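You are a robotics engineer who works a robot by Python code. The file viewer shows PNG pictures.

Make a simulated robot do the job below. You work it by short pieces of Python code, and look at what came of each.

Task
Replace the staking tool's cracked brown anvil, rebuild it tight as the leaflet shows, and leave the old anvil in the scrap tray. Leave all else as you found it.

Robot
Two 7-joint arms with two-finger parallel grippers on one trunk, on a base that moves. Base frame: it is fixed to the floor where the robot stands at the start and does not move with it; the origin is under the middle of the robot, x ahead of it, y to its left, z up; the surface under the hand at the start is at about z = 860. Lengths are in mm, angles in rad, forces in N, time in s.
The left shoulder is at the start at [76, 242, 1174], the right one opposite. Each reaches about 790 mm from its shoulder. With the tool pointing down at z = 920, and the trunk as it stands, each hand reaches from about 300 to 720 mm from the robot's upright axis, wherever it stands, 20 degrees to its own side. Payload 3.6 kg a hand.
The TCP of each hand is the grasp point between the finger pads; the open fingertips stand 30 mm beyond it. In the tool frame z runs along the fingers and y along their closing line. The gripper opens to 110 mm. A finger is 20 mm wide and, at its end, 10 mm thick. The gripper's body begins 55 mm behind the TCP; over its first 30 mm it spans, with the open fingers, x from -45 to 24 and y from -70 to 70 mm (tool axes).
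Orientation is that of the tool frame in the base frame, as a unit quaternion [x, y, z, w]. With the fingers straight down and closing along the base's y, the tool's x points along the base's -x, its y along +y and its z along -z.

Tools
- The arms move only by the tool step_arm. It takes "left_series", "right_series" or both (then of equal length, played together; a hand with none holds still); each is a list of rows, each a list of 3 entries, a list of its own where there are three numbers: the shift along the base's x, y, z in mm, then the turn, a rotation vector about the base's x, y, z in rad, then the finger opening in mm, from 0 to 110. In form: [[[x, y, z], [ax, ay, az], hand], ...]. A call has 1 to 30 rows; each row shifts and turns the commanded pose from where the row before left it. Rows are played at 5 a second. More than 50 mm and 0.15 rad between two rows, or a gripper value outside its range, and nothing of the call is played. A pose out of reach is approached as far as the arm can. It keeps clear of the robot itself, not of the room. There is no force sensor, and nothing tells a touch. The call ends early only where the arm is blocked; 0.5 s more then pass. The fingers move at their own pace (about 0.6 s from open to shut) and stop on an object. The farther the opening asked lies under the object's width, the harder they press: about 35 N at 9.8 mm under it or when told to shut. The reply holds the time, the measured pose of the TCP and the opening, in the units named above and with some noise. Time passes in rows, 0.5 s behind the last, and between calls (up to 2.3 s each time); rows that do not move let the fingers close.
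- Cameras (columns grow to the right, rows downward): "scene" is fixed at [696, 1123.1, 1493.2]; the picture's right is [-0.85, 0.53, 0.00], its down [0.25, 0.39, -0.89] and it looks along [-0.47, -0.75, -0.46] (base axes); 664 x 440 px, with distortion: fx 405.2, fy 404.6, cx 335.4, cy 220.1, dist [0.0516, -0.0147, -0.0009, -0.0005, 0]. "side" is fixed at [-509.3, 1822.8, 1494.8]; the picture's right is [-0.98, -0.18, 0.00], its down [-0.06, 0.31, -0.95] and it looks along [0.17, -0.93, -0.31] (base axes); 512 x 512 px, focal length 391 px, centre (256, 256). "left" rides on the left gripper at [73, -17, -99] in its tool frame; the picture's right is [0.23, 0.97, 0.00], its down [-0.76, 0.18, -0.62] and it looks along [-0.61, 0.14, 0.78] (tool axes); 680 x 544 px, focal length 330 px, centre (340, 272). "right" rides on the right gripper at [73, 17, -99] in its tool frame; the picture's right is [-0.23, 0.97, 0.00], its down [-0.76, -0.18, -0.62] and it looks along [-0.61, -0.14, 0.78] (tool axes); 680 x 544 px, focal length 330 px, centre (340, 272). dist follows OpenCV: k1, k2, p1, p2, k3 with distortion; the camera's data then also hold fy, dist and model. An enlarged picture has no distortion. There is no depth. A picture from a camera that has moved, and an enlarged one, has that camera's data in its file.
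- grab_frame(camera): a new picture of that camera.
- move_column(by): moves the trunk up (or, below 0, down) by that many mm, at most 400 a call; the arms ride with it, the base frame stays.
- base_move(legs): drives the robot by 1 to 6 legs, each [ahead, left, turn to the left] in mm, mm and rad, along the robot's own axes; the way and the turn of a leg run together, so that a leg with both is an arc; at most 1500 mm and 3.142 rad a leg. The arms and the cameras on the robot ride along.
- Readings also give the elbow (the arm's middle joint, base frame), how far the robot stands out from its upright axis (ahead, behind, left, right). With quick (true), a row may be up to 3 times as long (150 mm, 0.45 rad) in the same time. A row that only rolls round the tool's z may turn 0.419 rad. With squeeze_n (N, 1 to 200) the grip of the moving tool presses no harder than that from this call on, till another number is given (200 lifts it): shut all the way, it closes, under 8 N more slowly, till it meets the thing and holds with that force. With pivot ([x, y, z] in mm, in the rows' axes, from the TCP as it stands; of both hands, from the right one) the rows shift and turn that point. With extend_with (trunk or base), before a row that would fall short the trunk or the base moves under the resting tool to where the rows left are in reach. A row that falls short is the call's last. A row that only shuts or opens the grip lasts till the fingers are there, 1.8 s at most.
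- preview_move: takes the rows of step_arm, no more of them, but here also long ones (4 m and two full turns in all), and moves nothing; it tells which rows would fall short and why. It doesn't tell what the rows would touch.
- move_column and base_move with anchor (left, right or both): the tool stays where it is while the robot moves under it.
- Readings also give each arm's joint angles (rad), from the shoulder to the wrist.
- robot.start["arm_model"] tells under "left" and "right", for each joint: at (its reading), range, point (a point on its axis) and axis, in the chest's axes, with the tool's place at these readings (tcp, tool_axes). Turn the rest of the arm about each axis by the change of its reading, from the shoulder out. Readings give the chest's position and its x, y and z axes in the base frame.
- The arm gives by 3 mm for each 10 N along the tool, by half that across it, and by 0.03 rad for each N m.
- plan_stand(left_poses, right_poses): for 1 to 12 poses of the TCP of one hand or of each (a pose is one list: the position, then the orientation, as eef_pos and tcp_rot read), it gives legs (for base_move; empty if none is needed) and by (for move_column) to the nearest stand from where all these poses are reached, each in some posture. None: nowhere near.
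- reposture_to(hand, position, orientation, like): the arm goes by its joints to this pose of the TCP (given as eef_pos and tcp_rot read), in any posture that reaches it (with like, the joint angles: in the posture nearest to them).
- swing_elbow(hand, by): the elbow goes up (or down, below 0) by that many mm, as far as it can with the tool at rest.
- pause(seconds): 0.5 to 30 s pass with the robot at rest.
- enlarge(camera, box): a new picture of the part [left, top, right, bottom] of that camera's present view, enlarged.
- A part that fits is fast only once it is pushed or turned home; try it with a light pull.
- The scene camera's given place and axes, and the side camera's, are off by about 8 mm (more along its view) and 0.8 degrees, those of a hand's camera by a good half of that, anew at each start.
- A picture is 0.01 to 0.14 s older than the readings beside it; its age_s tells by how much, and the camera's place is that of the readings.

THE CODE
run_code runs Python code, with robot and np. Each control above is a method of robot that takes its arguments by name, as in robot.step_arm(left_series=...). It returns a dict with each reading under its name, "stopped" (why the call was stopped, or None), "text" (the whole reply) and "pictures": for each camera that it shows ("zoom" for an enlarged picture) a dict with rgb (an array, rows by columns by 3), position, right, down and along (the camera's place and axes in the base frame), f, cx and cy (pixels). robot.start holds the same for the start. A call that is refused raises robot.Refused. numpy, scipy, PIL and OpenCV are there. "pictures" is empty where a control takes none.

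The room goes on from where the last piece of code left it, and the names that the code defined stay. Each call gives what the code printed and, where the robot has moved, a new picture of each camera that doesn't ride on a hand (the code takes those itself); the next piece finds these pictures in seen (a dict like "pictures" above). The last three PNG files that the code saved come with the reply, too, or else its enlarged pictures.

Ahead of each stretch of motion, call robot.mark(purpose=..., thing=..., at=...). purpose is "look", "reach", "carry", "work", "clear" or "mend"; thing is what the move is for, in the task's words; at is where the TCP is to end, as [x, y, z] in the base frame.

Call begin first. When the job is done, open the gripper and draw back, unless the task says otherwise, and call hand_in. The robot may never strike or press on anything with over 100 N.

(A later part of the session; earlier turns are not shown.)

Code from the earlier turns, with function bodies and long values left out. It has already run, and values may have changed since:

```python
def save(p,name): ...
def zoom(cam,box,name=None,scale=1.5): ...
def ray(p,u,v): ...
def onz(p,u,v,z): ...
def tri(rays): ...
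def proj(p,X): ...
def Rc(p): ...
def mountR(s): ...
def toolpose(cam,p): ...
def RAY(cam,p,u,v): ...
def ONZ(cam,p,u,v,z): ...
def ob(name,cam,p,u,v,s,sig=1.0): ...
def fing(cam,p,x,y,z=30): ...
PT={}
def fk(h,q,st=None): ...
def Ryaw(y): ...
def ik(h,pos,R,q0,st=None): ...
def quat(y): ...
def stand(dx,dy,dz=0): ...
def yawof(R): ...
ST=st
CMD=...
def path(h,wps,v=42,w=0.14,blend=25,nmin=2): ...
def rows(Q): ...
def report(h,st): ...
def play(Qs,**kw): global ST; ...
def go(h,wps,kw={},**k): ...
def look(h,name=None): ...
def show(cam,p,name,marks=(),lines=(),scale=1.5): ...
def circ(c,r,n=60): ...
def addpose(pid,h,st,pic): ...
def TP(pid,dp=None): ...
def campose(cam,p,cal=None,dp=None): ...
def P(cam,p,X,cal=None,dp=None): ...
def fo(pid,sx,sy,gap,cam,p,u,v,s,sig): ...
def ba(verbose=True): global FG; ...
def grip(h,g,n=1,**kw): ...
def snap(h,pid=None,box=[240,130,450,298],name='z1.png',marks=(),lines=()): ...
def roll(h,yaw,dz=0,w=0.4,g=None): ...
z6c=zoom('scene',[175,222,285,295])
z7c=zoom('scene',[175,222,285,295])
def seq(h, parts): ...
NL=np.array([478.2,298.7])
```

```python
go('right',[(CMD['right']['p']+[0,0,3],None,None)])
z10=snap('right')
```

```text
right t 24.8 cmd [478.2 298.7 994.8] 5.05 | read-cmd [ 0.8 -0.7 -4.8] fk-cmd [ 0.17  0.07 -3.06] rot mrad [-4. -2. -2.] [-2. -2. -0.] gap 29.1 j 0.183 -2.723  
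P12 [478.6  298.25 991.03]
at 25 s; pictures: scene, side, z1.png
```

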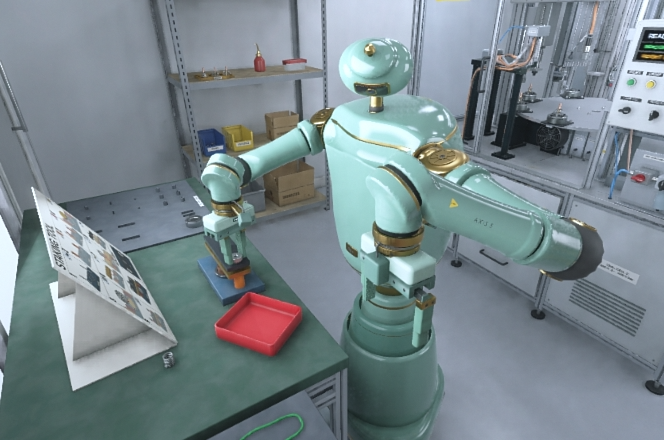

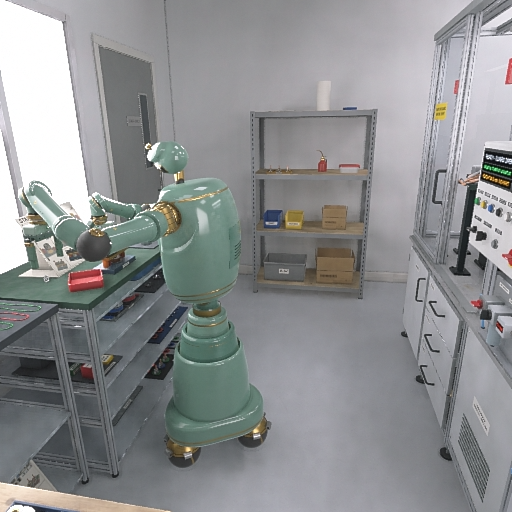

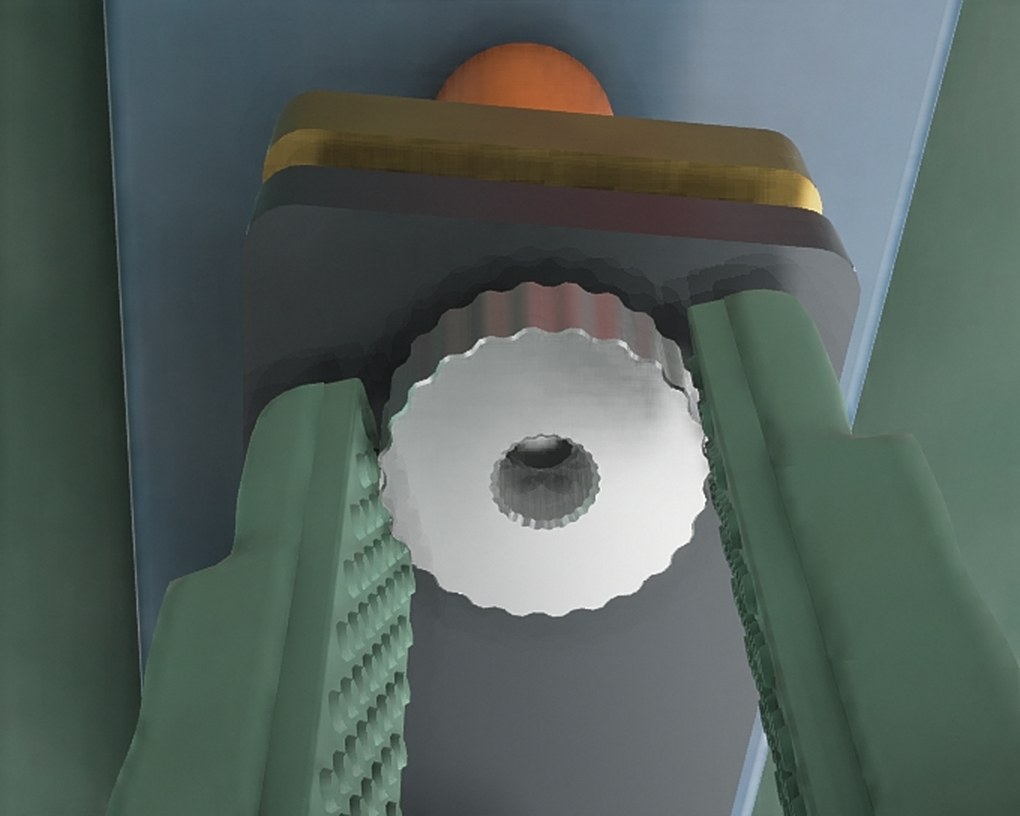

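```python
def unscrew(xy,z,y0=-1.2,y1=5.05,pull=6.0):
    play({'right':seq('right',[('grip',42),([(np.r_[xy,z],y0,42)],dict(w=0.41)),('grip',0)])})
    za_=ST['right_eef_pos'][2]
    go('right',[(np.r_[xy,za_+pull],y1,0)],w=0.41)
    rise=ST['right_eef_pos'][2]-za_; print('rise',round(rise,1)); return rise
rise=unscrew(NL+[0,0.3],987.8)
z11=snap('right')
z7c=zoom('scene',[175,222,285,295]); show('scene',z7c,'z2.png')
```

```text
right t 30.0 cmd [478.2 299.  987.8] -1.2 | read-cmd [ 0.4 -2.3  0.7] fk-cmd [-0.03 -1.64  1.15] rot mrad [-1.  3. -5.] [-1.  3. -3.] gap 29.1 j 0.089 2.698  
right t 34.0 cmd [478.2 299.  994.5] 5.05 | read-cmd [ 0.1 -0.6 -4. ] fk-cmd [-1.24 -2.74 -3.22] rot mrad [-7.  5.  3.] [-3.  6.  3.] gap 29.0 j 0.182 -2.728  
rise 2.0
P13 [477.86 297.37 991.03]
at 34 s; pictures: scene, side, z1.png, z2.png
```

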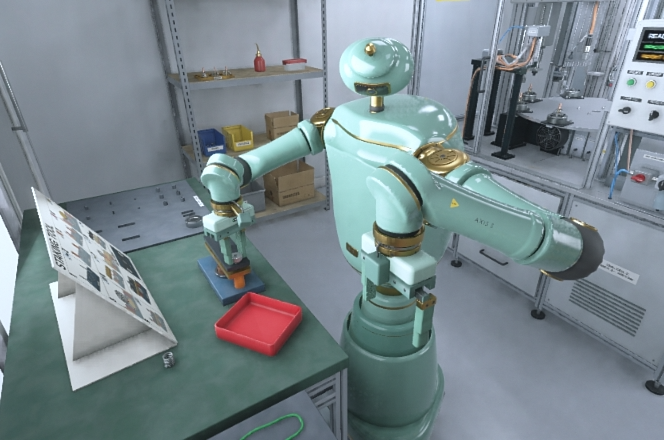

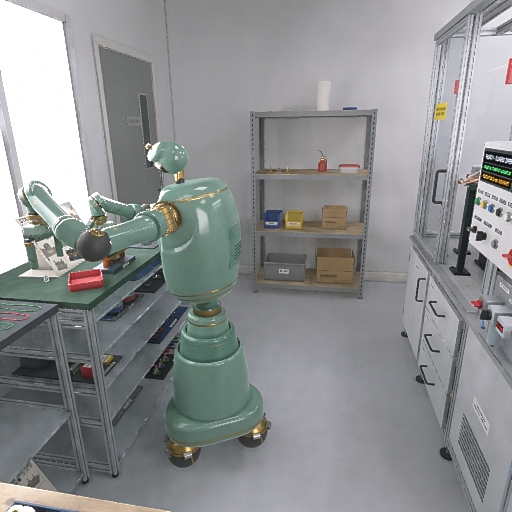

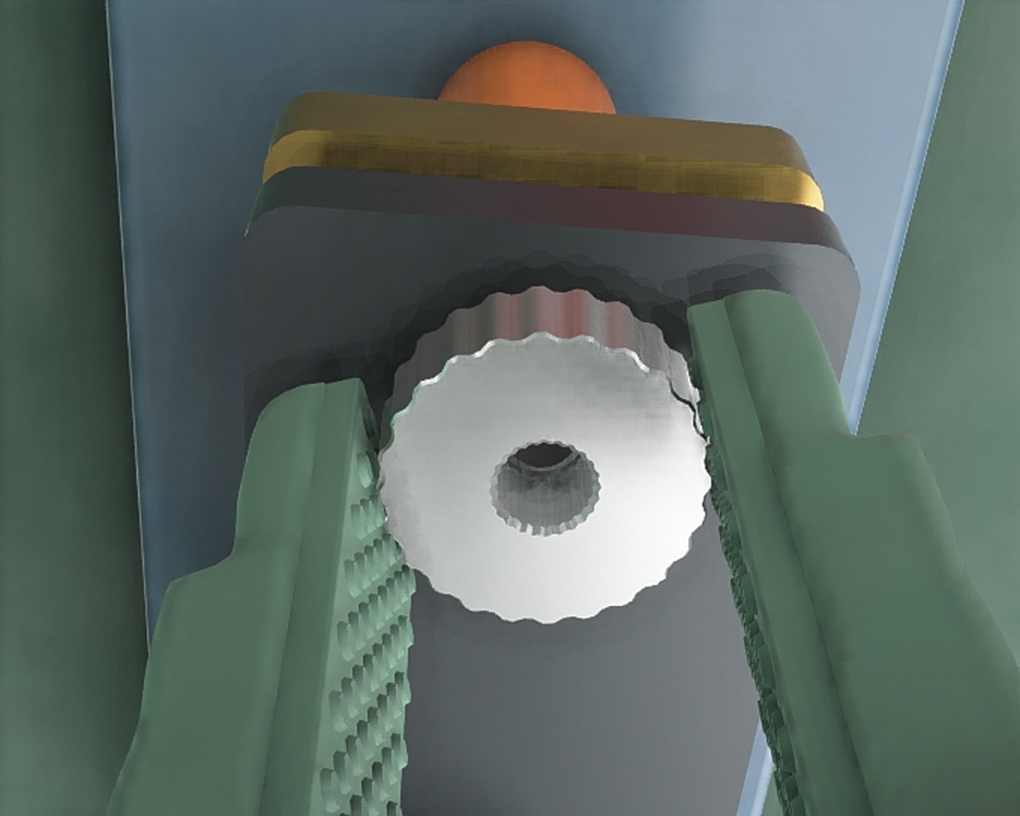

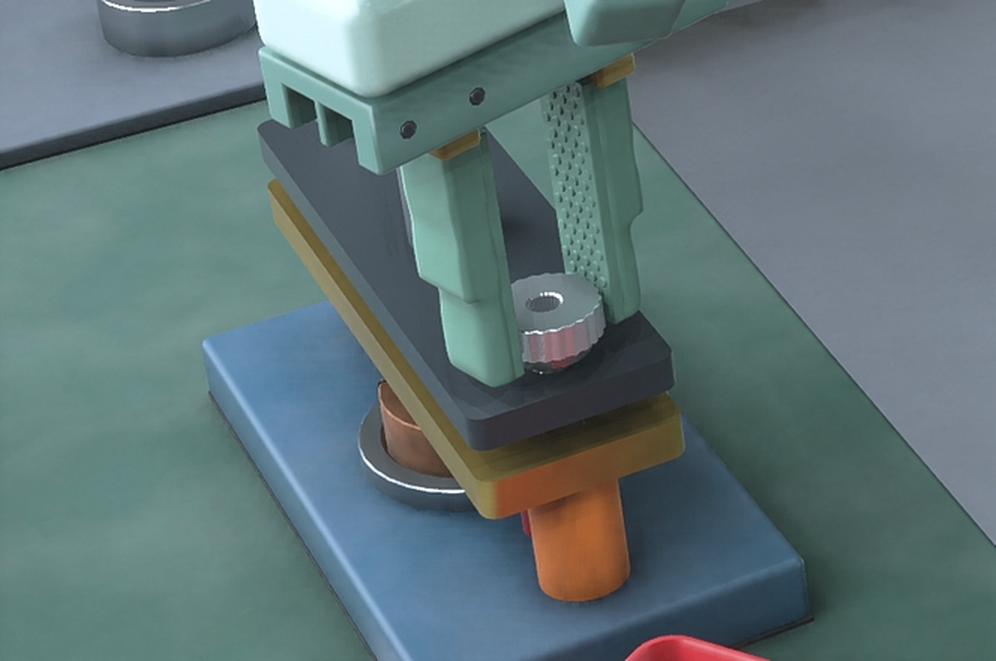

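```python
rise=unscrew(NL+[0,0.3],988.8,pull=7)
z12=snap('right')
z7c=zoom('scene',[175,222,285,295]); show('scene',z7c,'z2.png')
```

```text
right t 39.4 cmd [478.2 299.  988.8] -1.2 | read-cmd [ 0.8 -1.9 -1.2] fk-cmd [-0.54 -2.91 -0.46] rot mrad [ 3. -2. -1.] [-1. -0.  1.] gap 28.8 j 0.094 2.702  
right t 43.4 cmd [478.2 299.  994.6] 5.05 | read-cmd [-0.7 -1.  -2.8] fk-cmd [ 0.17 -2.52 -1.88] rot mrad [-6. -1.  1.] [-5. -1.  0.] gap 28.1 j 0.187 -2.73  
rise 4.2
P14 [478.07 297.37 992.05]
at 43 s; pictures: scene, side, z1.png, z2.png
```

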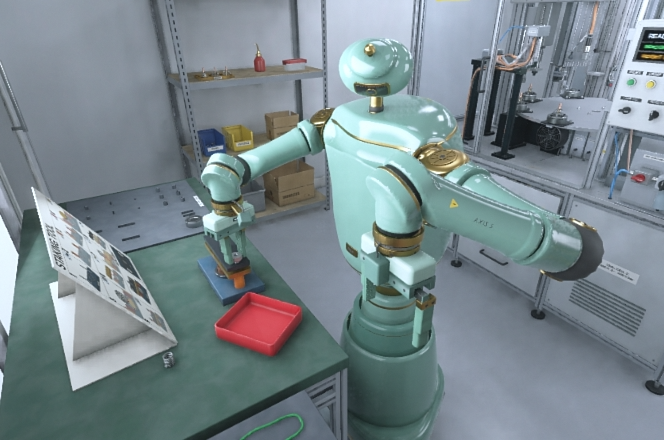

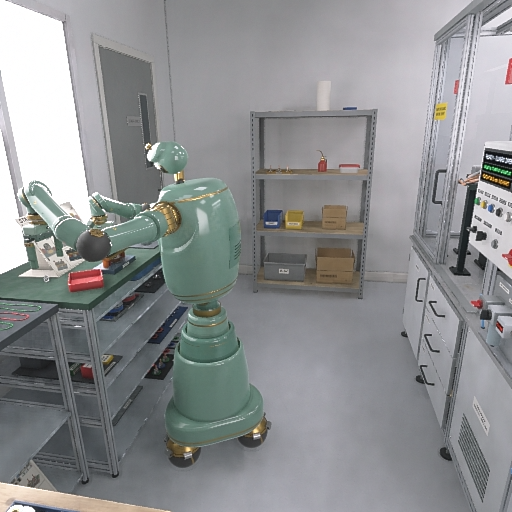

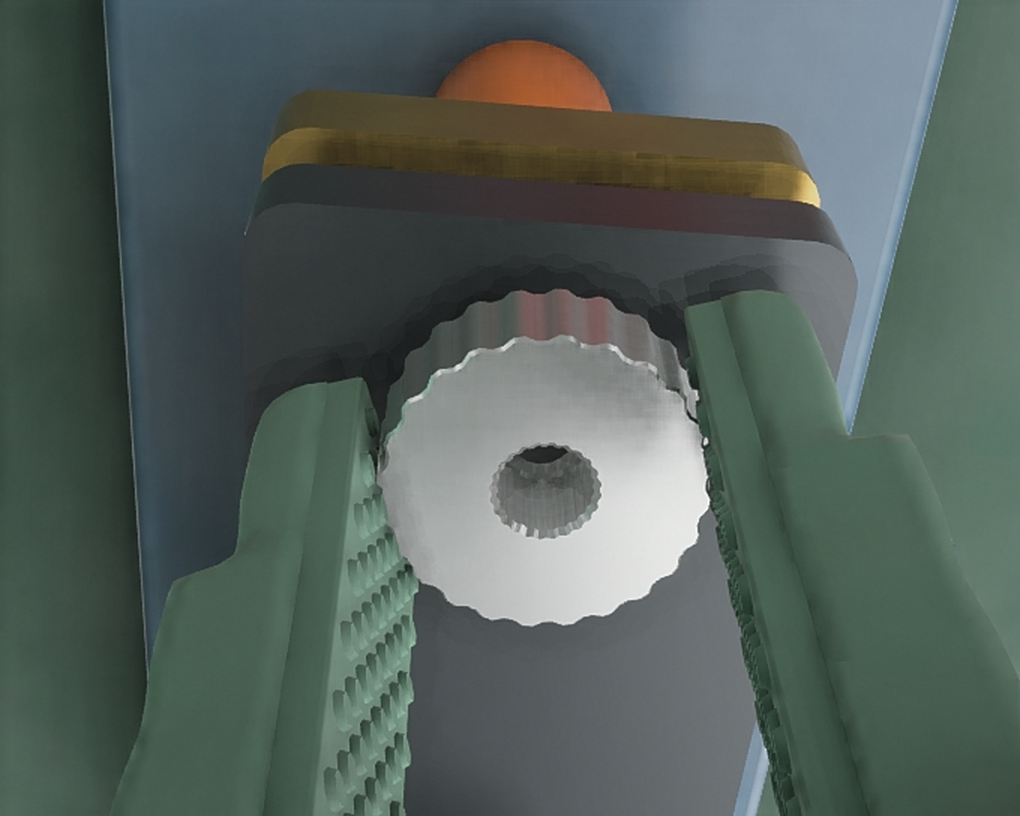

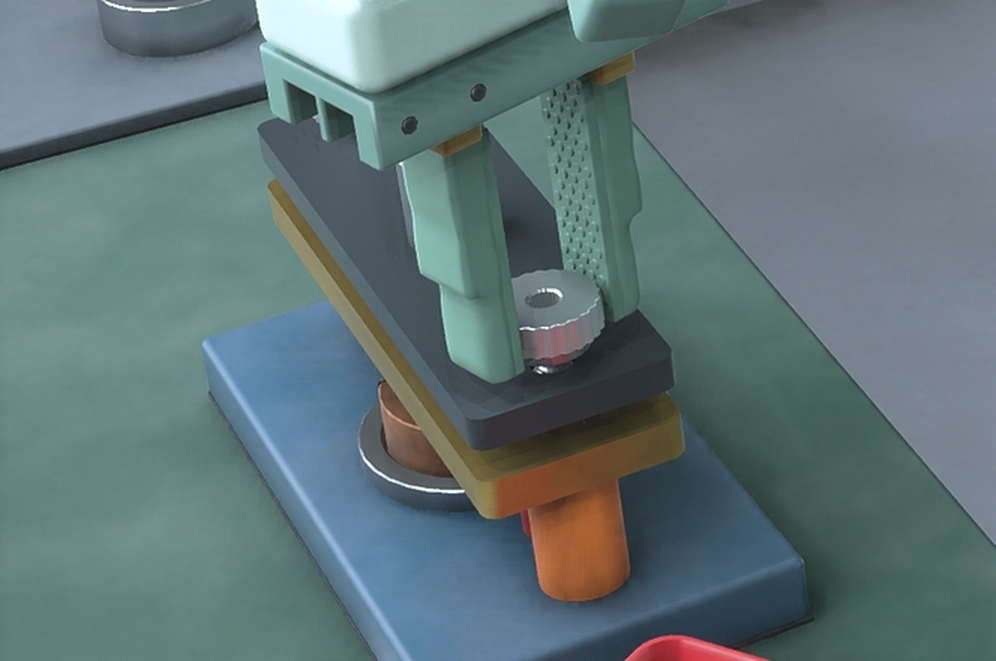

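```python
zprev=ST['right_eef_pos'][2]
go('right',[(CMD['right']['p']+[0,-0.5,4],None,None)])
print(ST['right_eef_pos'][2]-zprev)
z13=snap('right')
z7c=zoom('scene',[175,222,285,295]); show('scene',z7c,'z2.png')
```

```text
right t 43.9 cmd [478.2 298.5 998.6] 5.05 | read-cmd [-0.7 -0.5 -6.7] fk-cmd [ 0.02 -1.47 -7.19] rot mrad [-6.  2.  1.] [-7.  2.  1.] gap 28.2 j 0.187 -2.728  
0.10000000000002274
P15 [478.03 297.6  991.59]
at 44 s; pictures: scene, side, z1.png, z2.png
```

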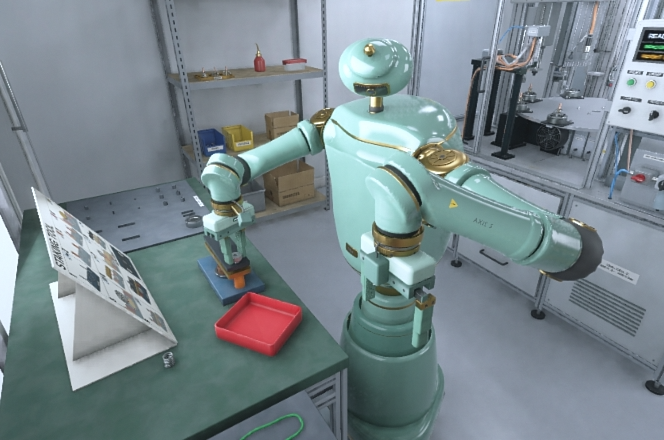

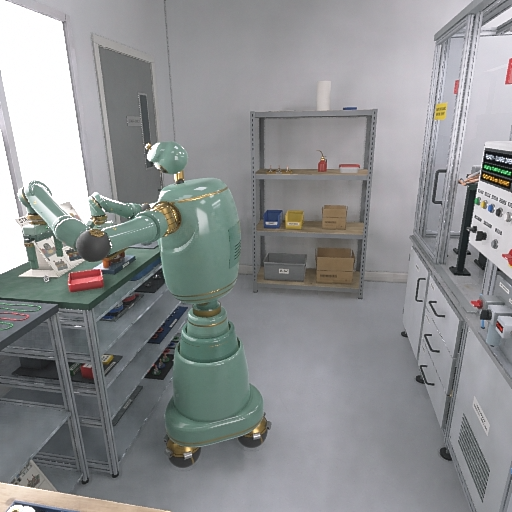

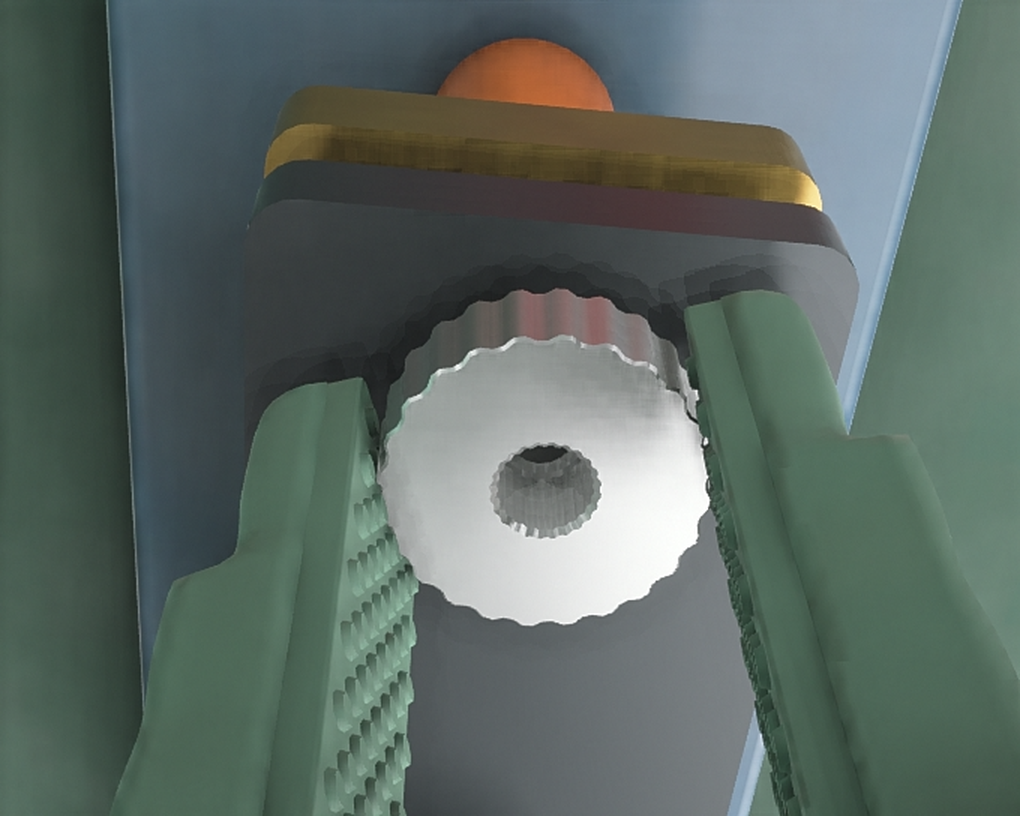

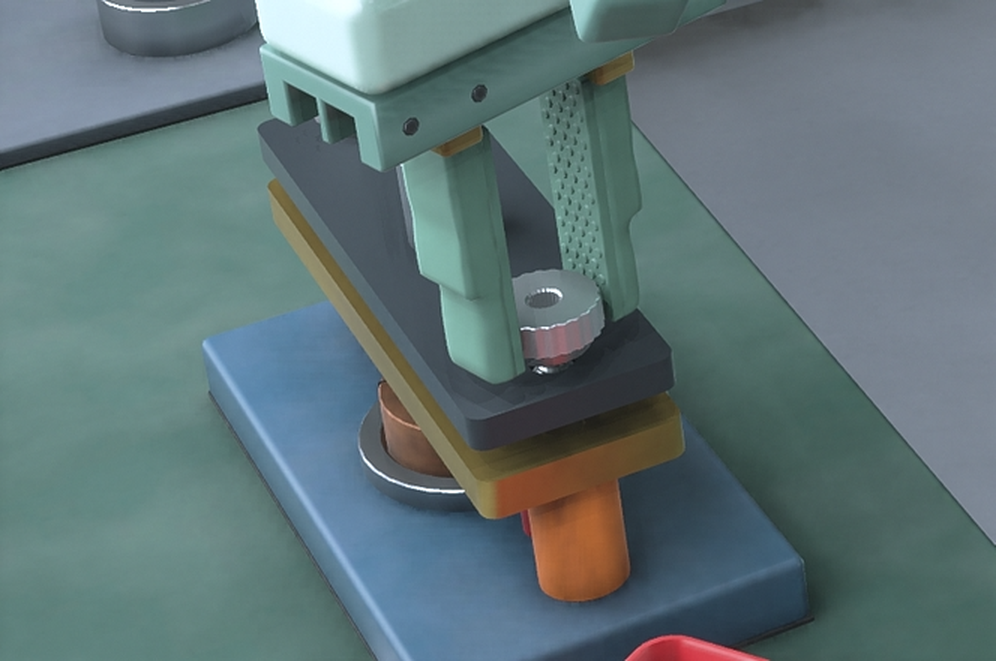

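```python
def unscrew(xy,z,zend,y0=-1.2,y1=5.05):
    Q=seq('right',[('grip',42),([(np.r_[xy,z],y0,42)],dict(w=0.41)),('grip',0)])
    play({'right':Q})
    go('right',[(np.r_[xy,zend],y1,0)],w=0.41)
unscrew(NL+[0,-0.2],990.5,997.5)
z14=snap('right')
z7c=zoom('scene',[175,222,285,295]); show('scene',z7c,'z2.png')
```

```text
right t 48.9 cmd [478.2 298.5 990.5] -1.2 | read-cmd [-0.9 -0.3  0.8] fk-cmd [ 1.4  -0.96  1.9 ] rot mrad [ 3.  1. -4.] [ 2. -1. -3.] gap 28.2 j 0.11 2.733  
right t 52.9 cmd [478.2 298.5 997.5] 5.05 | read-cmd [-0.1 -2.1  0.6] fk-cmd [ 0.61 -1.26  1.52] rot mrad [-3. -0. -2.] [-3. -1. -0.] gap 28.2 j 0.19 -2.723  
P16 [478.16 297.1  998.26]
at 53 s; pictures: scene, side, z1.png, z2.png
```

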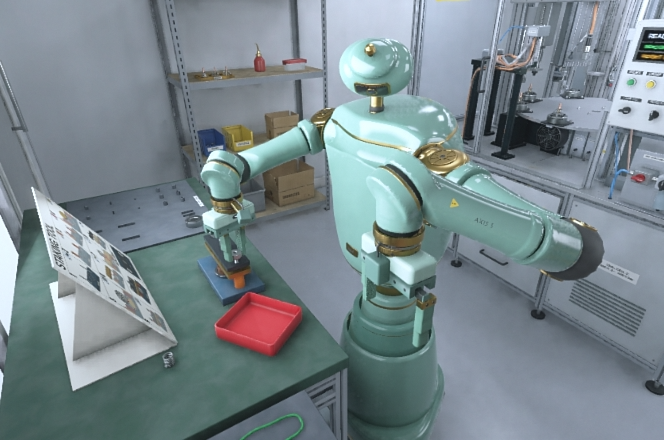

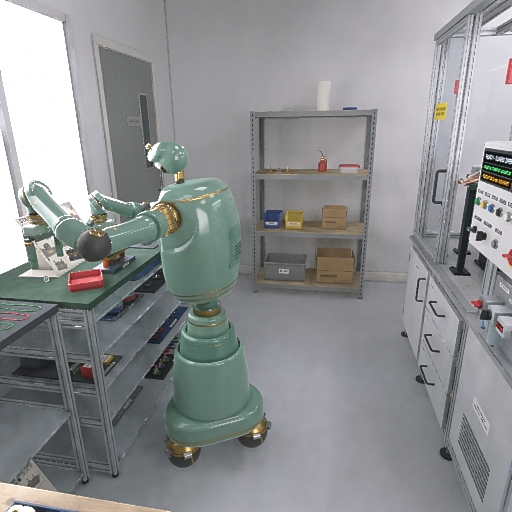

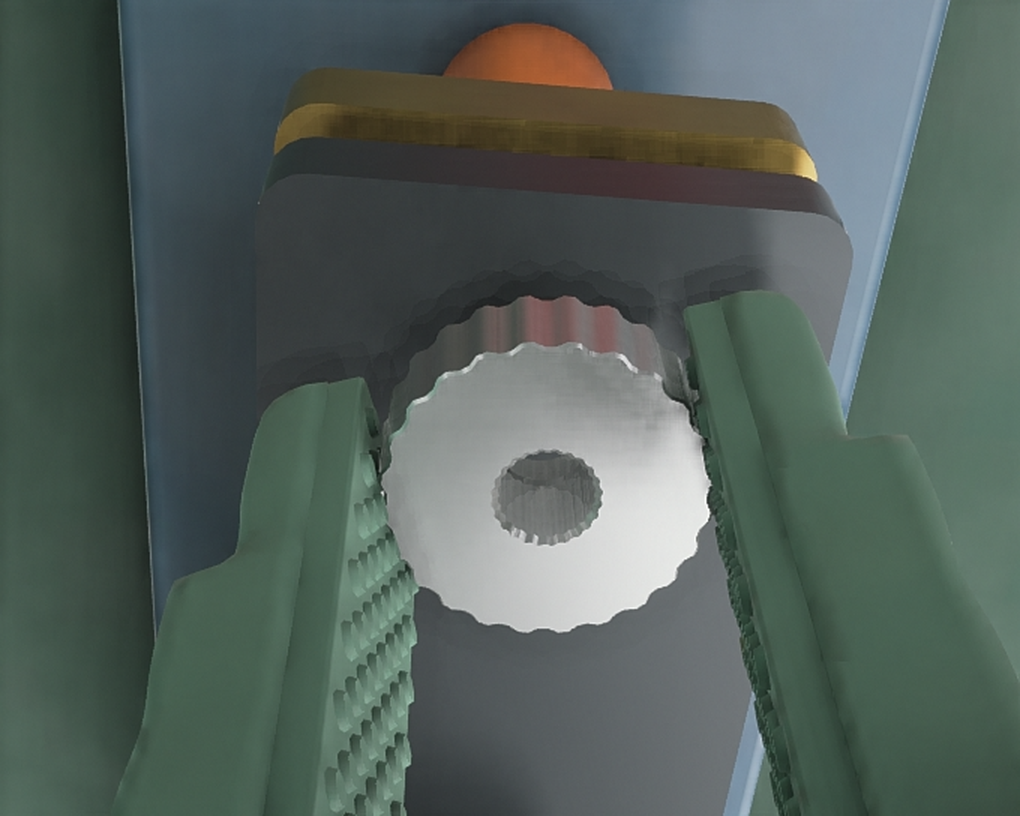

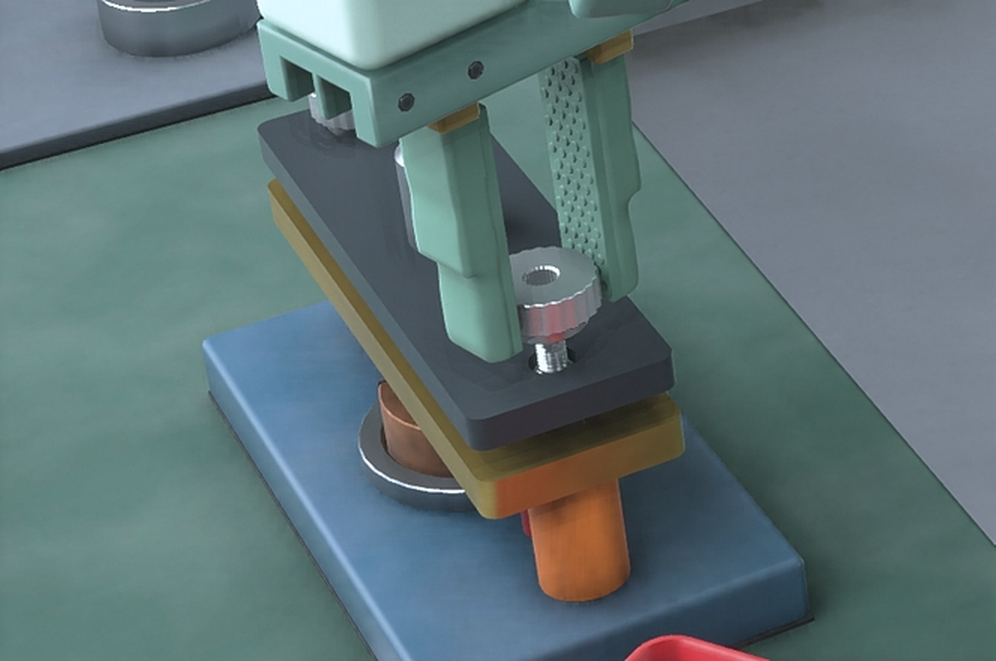

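```python
def prev(h,Q):
    idx=np.unique(np.linspace(0,len(Q)-1,min(len(Q),31)).round().astype(int))
    t=robot.preview_move(**{h+'_series':rows(Q[idx])})['text']; print('preview',len(Q)-1,'rows:',t); return 'every row' in t
Q=seq('right',[([([478.2,298.5,1018],4.95,0),([585,300,1005],3.6,0),([585,300,900],3.14,0)],dict(w=0.25,blend=30))])
if prev('right',Q):
    robot.mark(purpose='carry',thing='left nut',at=[585,300,893])
    play({'right':Q})
    z15=snap('right')
    z7c=zoom('scene',[120,245,230,318]); show('scene',z7c,'z2.png')
```

```text
preview 11 rows: every row is in reach
Traceback (most recent call last):
  File "code27", line 8, in <module>
    play({'right':Q})
    ~~~~^^^^^^^^^^^^^
  File "code13", line 41, in play
    ST=robot.step_arm(**{h+'_series':rows(Q[i:i+31]) for h,Q in Qs.items()},**kw)
Refused: row 2 steps farther than a row can; nothing moved
at 53 s; pictures: scene, side
```

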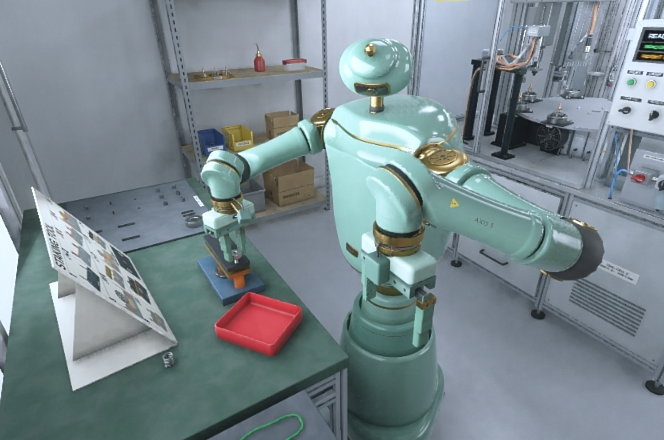

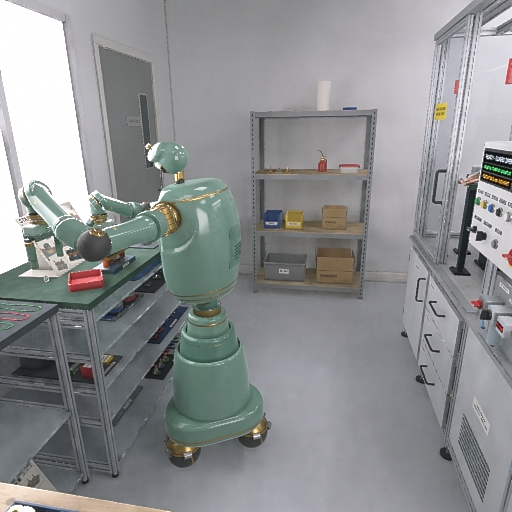

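```python
Q=seq('right',[([([478.2,298.5,1018],4.97,0),([585,300,1005],3.9,0),([585,300,905],3.2,0),([585,300,892.5],3.14,0)],dict(w=0.148,blend=30))])
play({'right':Q})
z15=snap('right')
z7c=zoom('scene',[120,245,230,318]); show('scene',z7c,'z2.png')
```

```text
right t 56.2 cmd [585.  300.  892.5] 3.14 | read-cmd [ 0.  -0.9 -0.6] fk-cmd [-1.67 -1.91  0.05] rot mrad [ 0.  0. -6.] [-2.  1. -5.] gap 28.2 j 0.031 -1.628  
P17 [584.15 298.56 892.52]
at 56 s; pictures: scene, side, z1.png, z2.png
```

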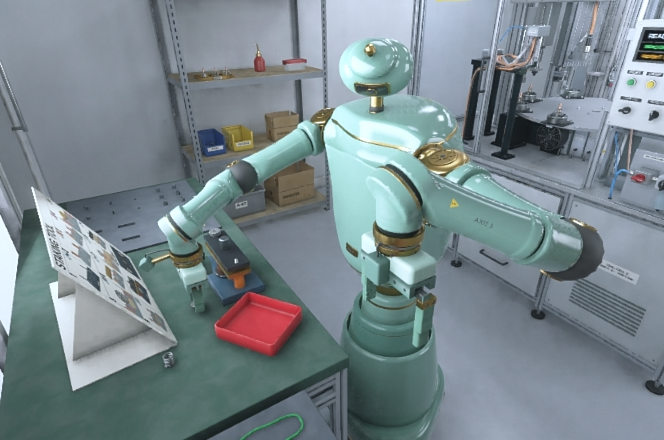

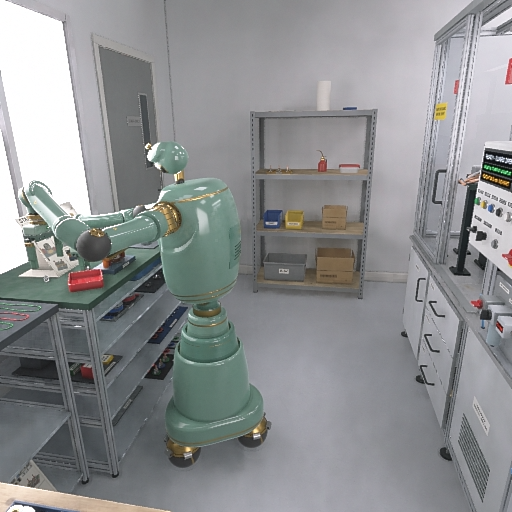

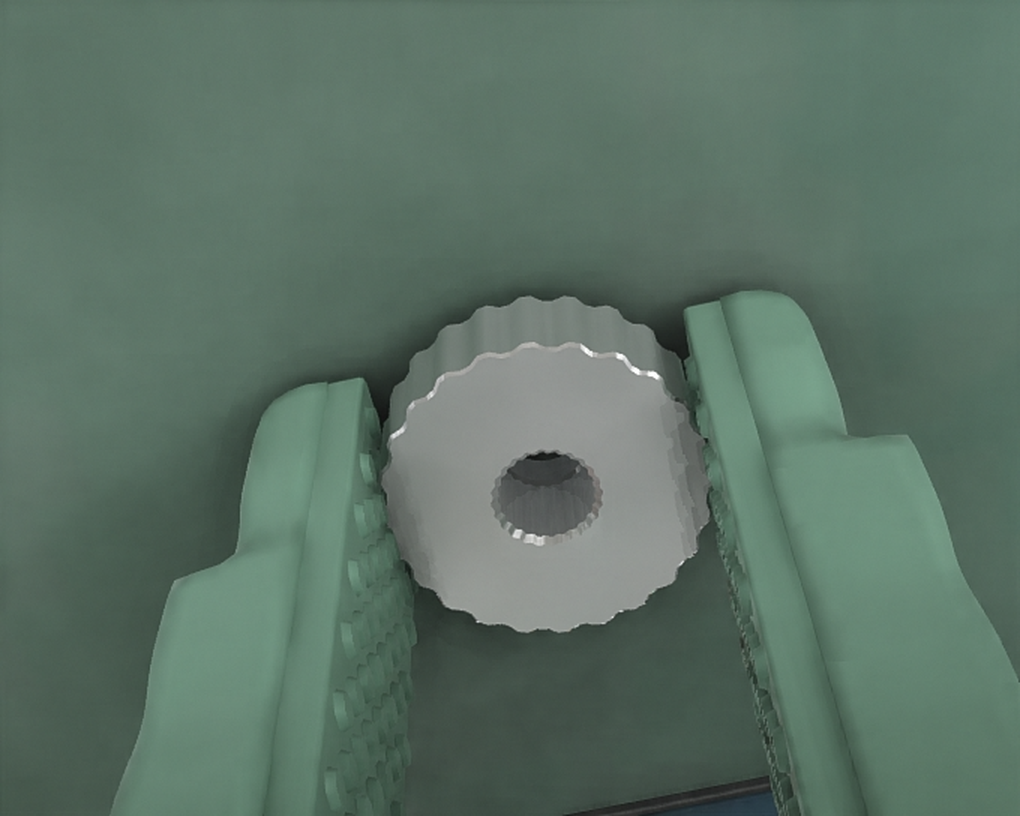

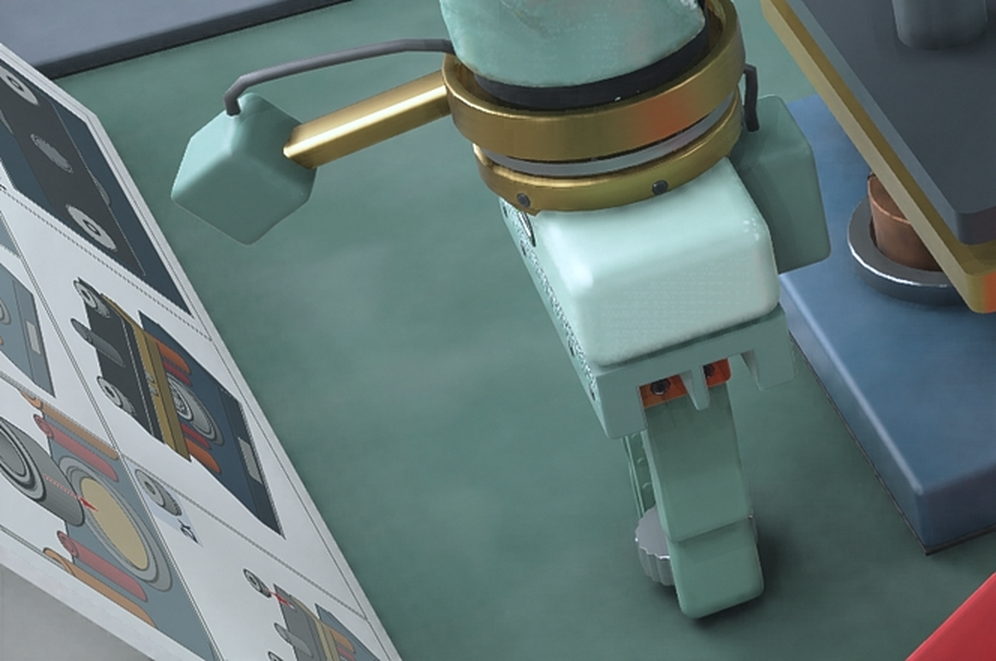

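```python
robot.mark(purpose='clear',thing='left nut',at=[585,300,930])
grip('right',46)
z16=snap('right',name='z2.png')
robot.mark(purpose='reach',thing='right nut',at=[481,143,1022])
Q=seq('right',[([([585,300,935],3.0,46),([575,280,1030],1.9,46),([481.2,142.9,1032],-1.1,46),([481.2,142.9,1018],-1.35,46)],dict(w=0.149,blend=25))])
if prev('right',Q): play({'right':Q})
z17=snap('right',box=[240,80,450,248]); t,Rt=TP(z17['pid']); show('right',z17,'z1.png',[PT['nutR'],t+Rt[:,2]*(t[2]-968.1)])
```

```text
right t 56.8 cmd [585.  300.  892.5] 3.14 | read-cmd [ 1.2 -2.  -0.2] fk-cmd [-1.1  -1.24  1.14] rot mrad [0. 2. 6.] [-1.  1.  6.] gap 46.0 j 0.028 -1.641  
P18 [584.8  298.41 892.97]
preview 33 rows: every row is in reach
right t 63.2 cmd [ 483.23  145.87 1029.24] -1.084 | read-cmd [-0.43 -2.87  0.26] fk-cmd [-1.63 -2.62 -0.66] rot mrad [ 2. -1. -5.] [ 1. -3. -3.] gap 46.0 j 0.618 2.564  
right t 64.1 cmd [ 481.2  142.9 1018. ] -1.35 | read-cmd [ 0.1 -1.  -0.8] fk-cmd [-1.22 -2.25  0.11] rot mrad [ 0.  0. -1.] [-0. -2. -2.] gap 46.0 j 0.604 2.794  
P19 [ 480.55  140.78 1017.61]
at 64 s; pictures: scene, side, z2.png, z1.png
```

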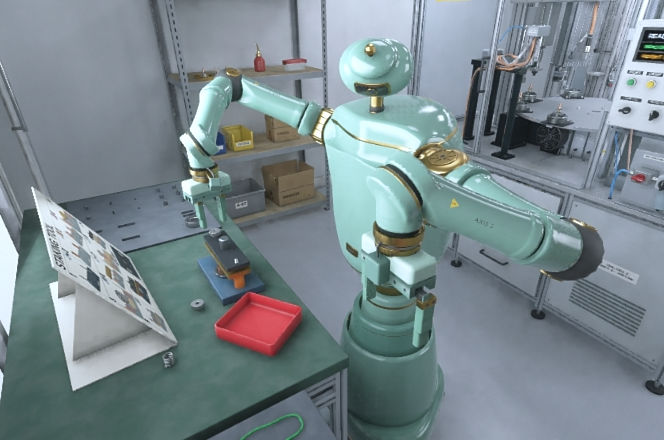

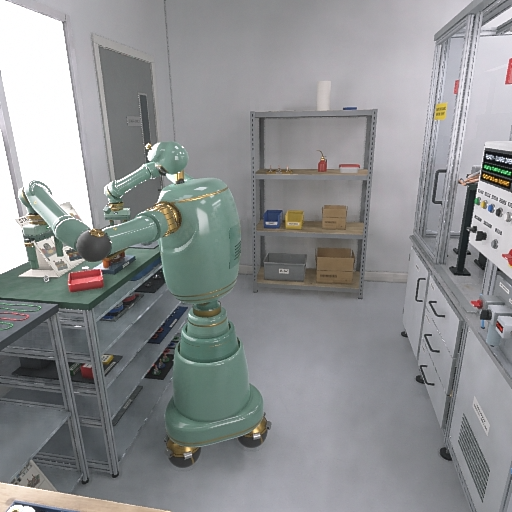

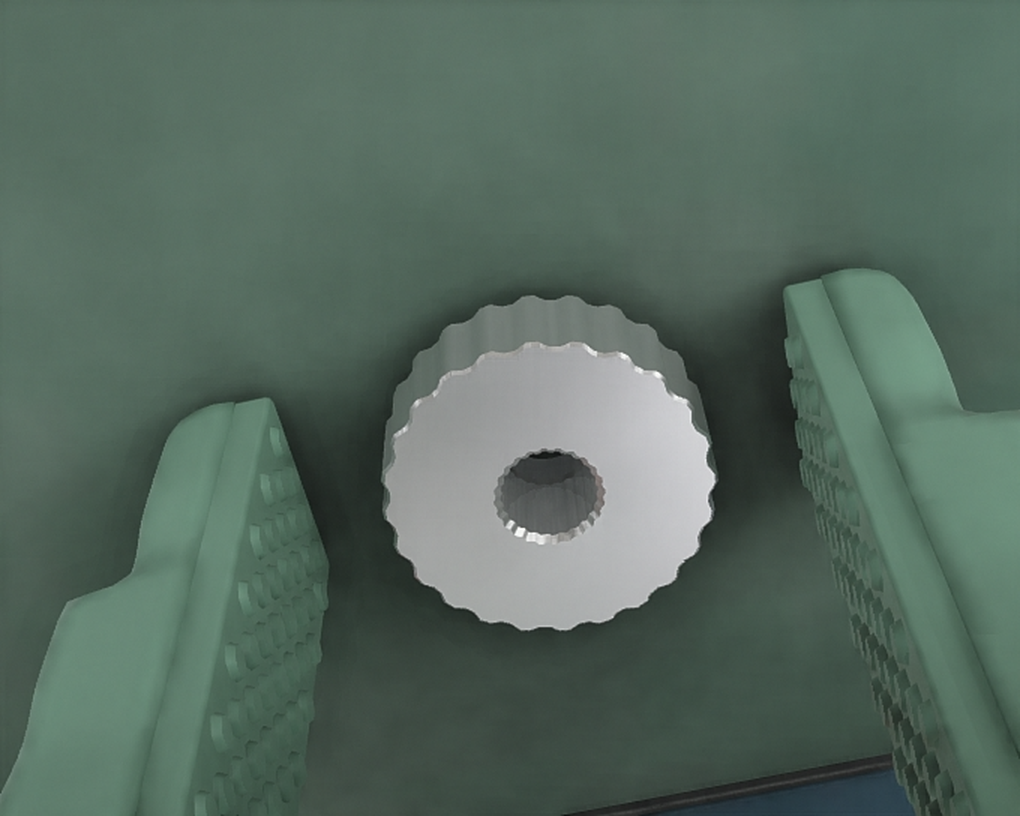

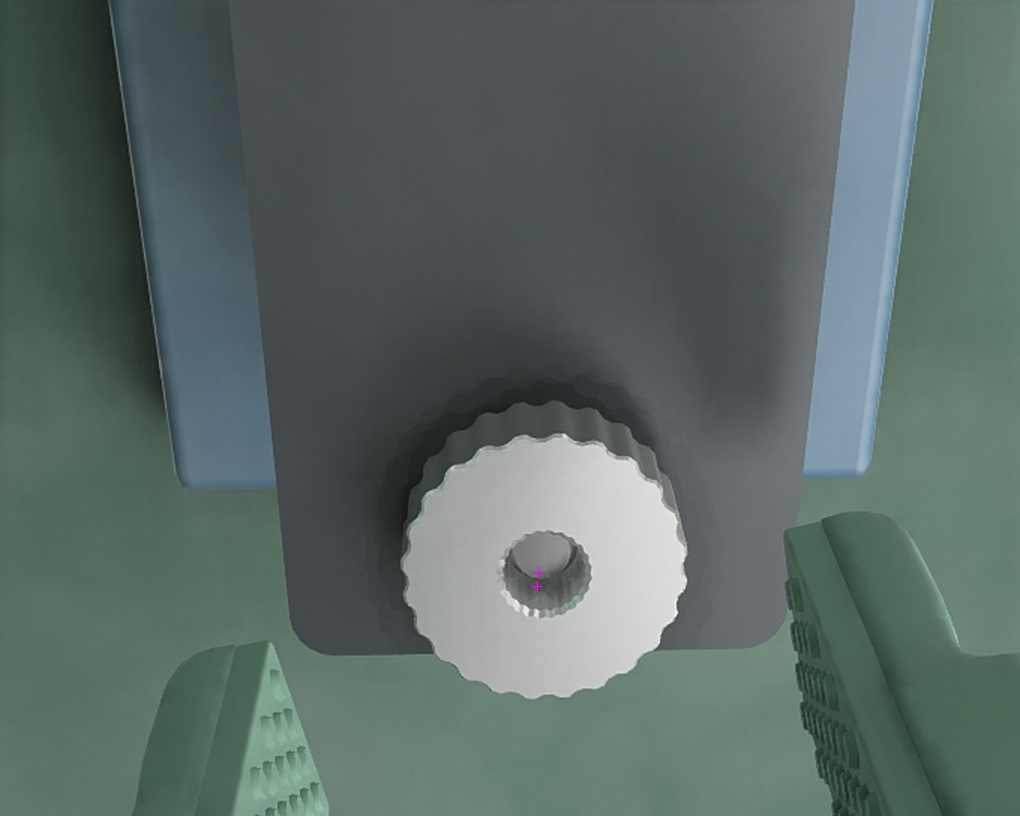

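```python
ob('nutR','right',z17,545,574,1.5)
NR=np.array([481.5,143.2])
print([l_ for l_ in ST['text'].split('\n') if 'allow' in l_])
robot.mark(purpose='reach',thing='right nut',at=[481.5,143,987])
play({'right':seq('right',[([(np.r_[NR,987.0],-1.55,40)],dict(v=14)),('grip',0)])})
z18=snap('right',name='z2.png')
print([l_ for l_ in ST['text'].split('\n') if 'allow' in l_])
for y1 in (5.0,5.15,5.3): prev('right',path('right',[(np.r_[NR,988.5],y1,0)],w=0.41))
```

```text
["right joints allow a turn about the tool's z of: [0.524, -6.283]"]
right t 65.9 cmd [481.5 143.2 987. ] -1.55 | read-cmd [-0.5 -1.1 -0.1] fk-cmd [-1.24 -1.54 -0.37] rot mrad [-1.  1.  5.] [-3.  4.  3.] gap 28.9 j 0.576 2.969  
P20 [480.98 141.92 986.95]
["right joints allow a turn about the tool's z of: [0.175, -6.283]"]
preview 18 rows: every row is in reach
preview 19 rows: every row is in reach
preview 19 rows: every row is in reach
at 66 s; pictures: scene, side, z2.png
```

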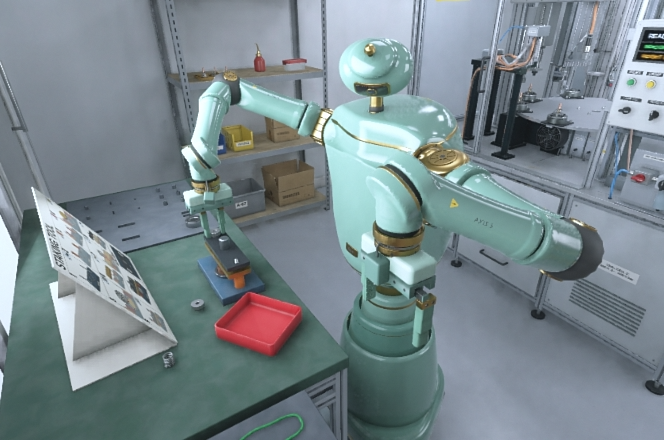

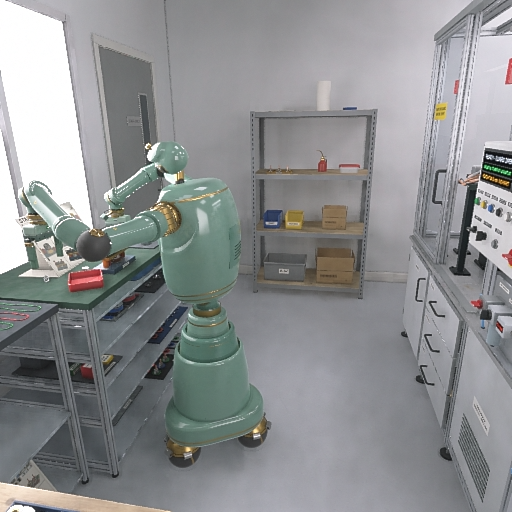

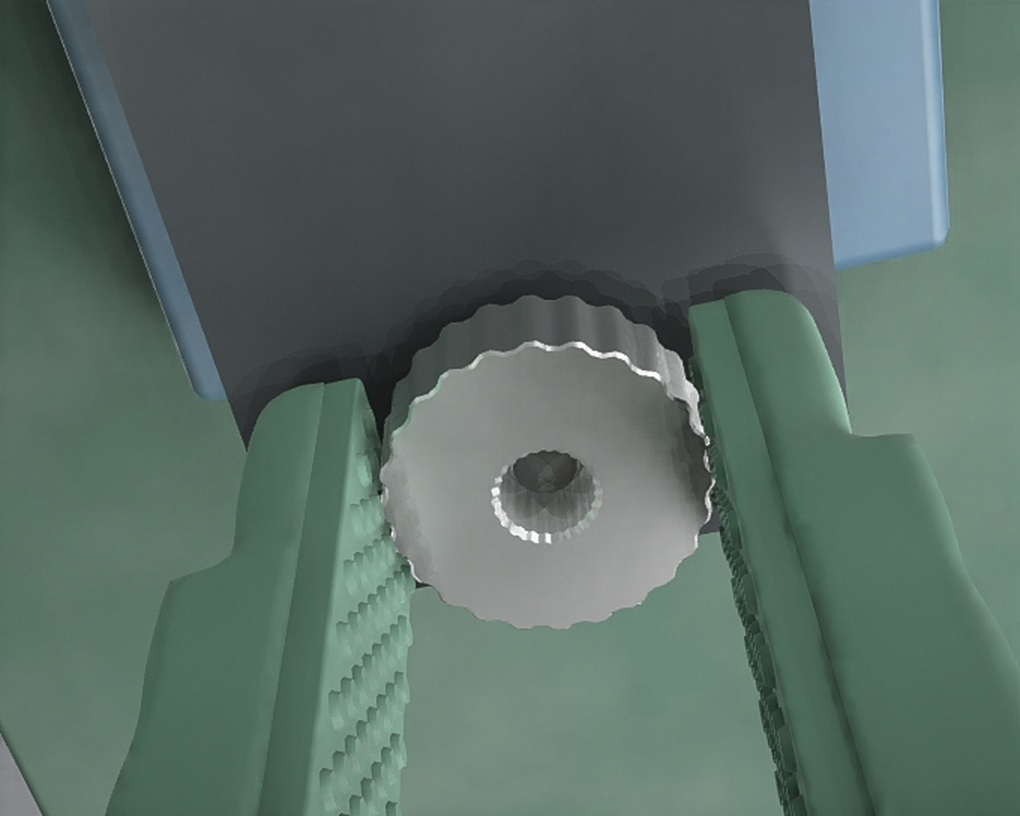

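```python
robot.mark(purpose='work',thing='right nut',at=[481.5,143,989])
play({'right':seq('right',[([(np.r_[NR,987.1],-1.25,0)],dict(w=0.2)),([(np.r_[NR,988.8],5.1,0)],dict(w=0.41))])})
print([l_ for l_ in ST['text'].split('\n') if 'allow' in l_ or 'right_joint' in l_])
z19=snap('right')
z7c=zoom('scene',[175,212,285,285]); show('scene',z7c,'z2.png',[PT[k] for k in('nutR','base_farR_bot')])
```

```text
right t 70.8 cmd [481.5 143.2 988.8] 5.1 | read-cmd [ 1.  -1.  -0.1] fk-cmd [-0.05 -0.63  0.31] rot mrad [1. 2. 2.] [1. 2. 3.] gap 28.9 j 0.627 -3.028  
['right_joint angles: [1.323, 0.627, -1.023, 1.841, 2.316, -2.512, -3.028]', "right joints allow a turn about the tool's z of: [6.283, -0.175]"]
P21 [481.59 142.65 988.82]
at 71 s; pictures: scene, side, z1.png, z2.png
```

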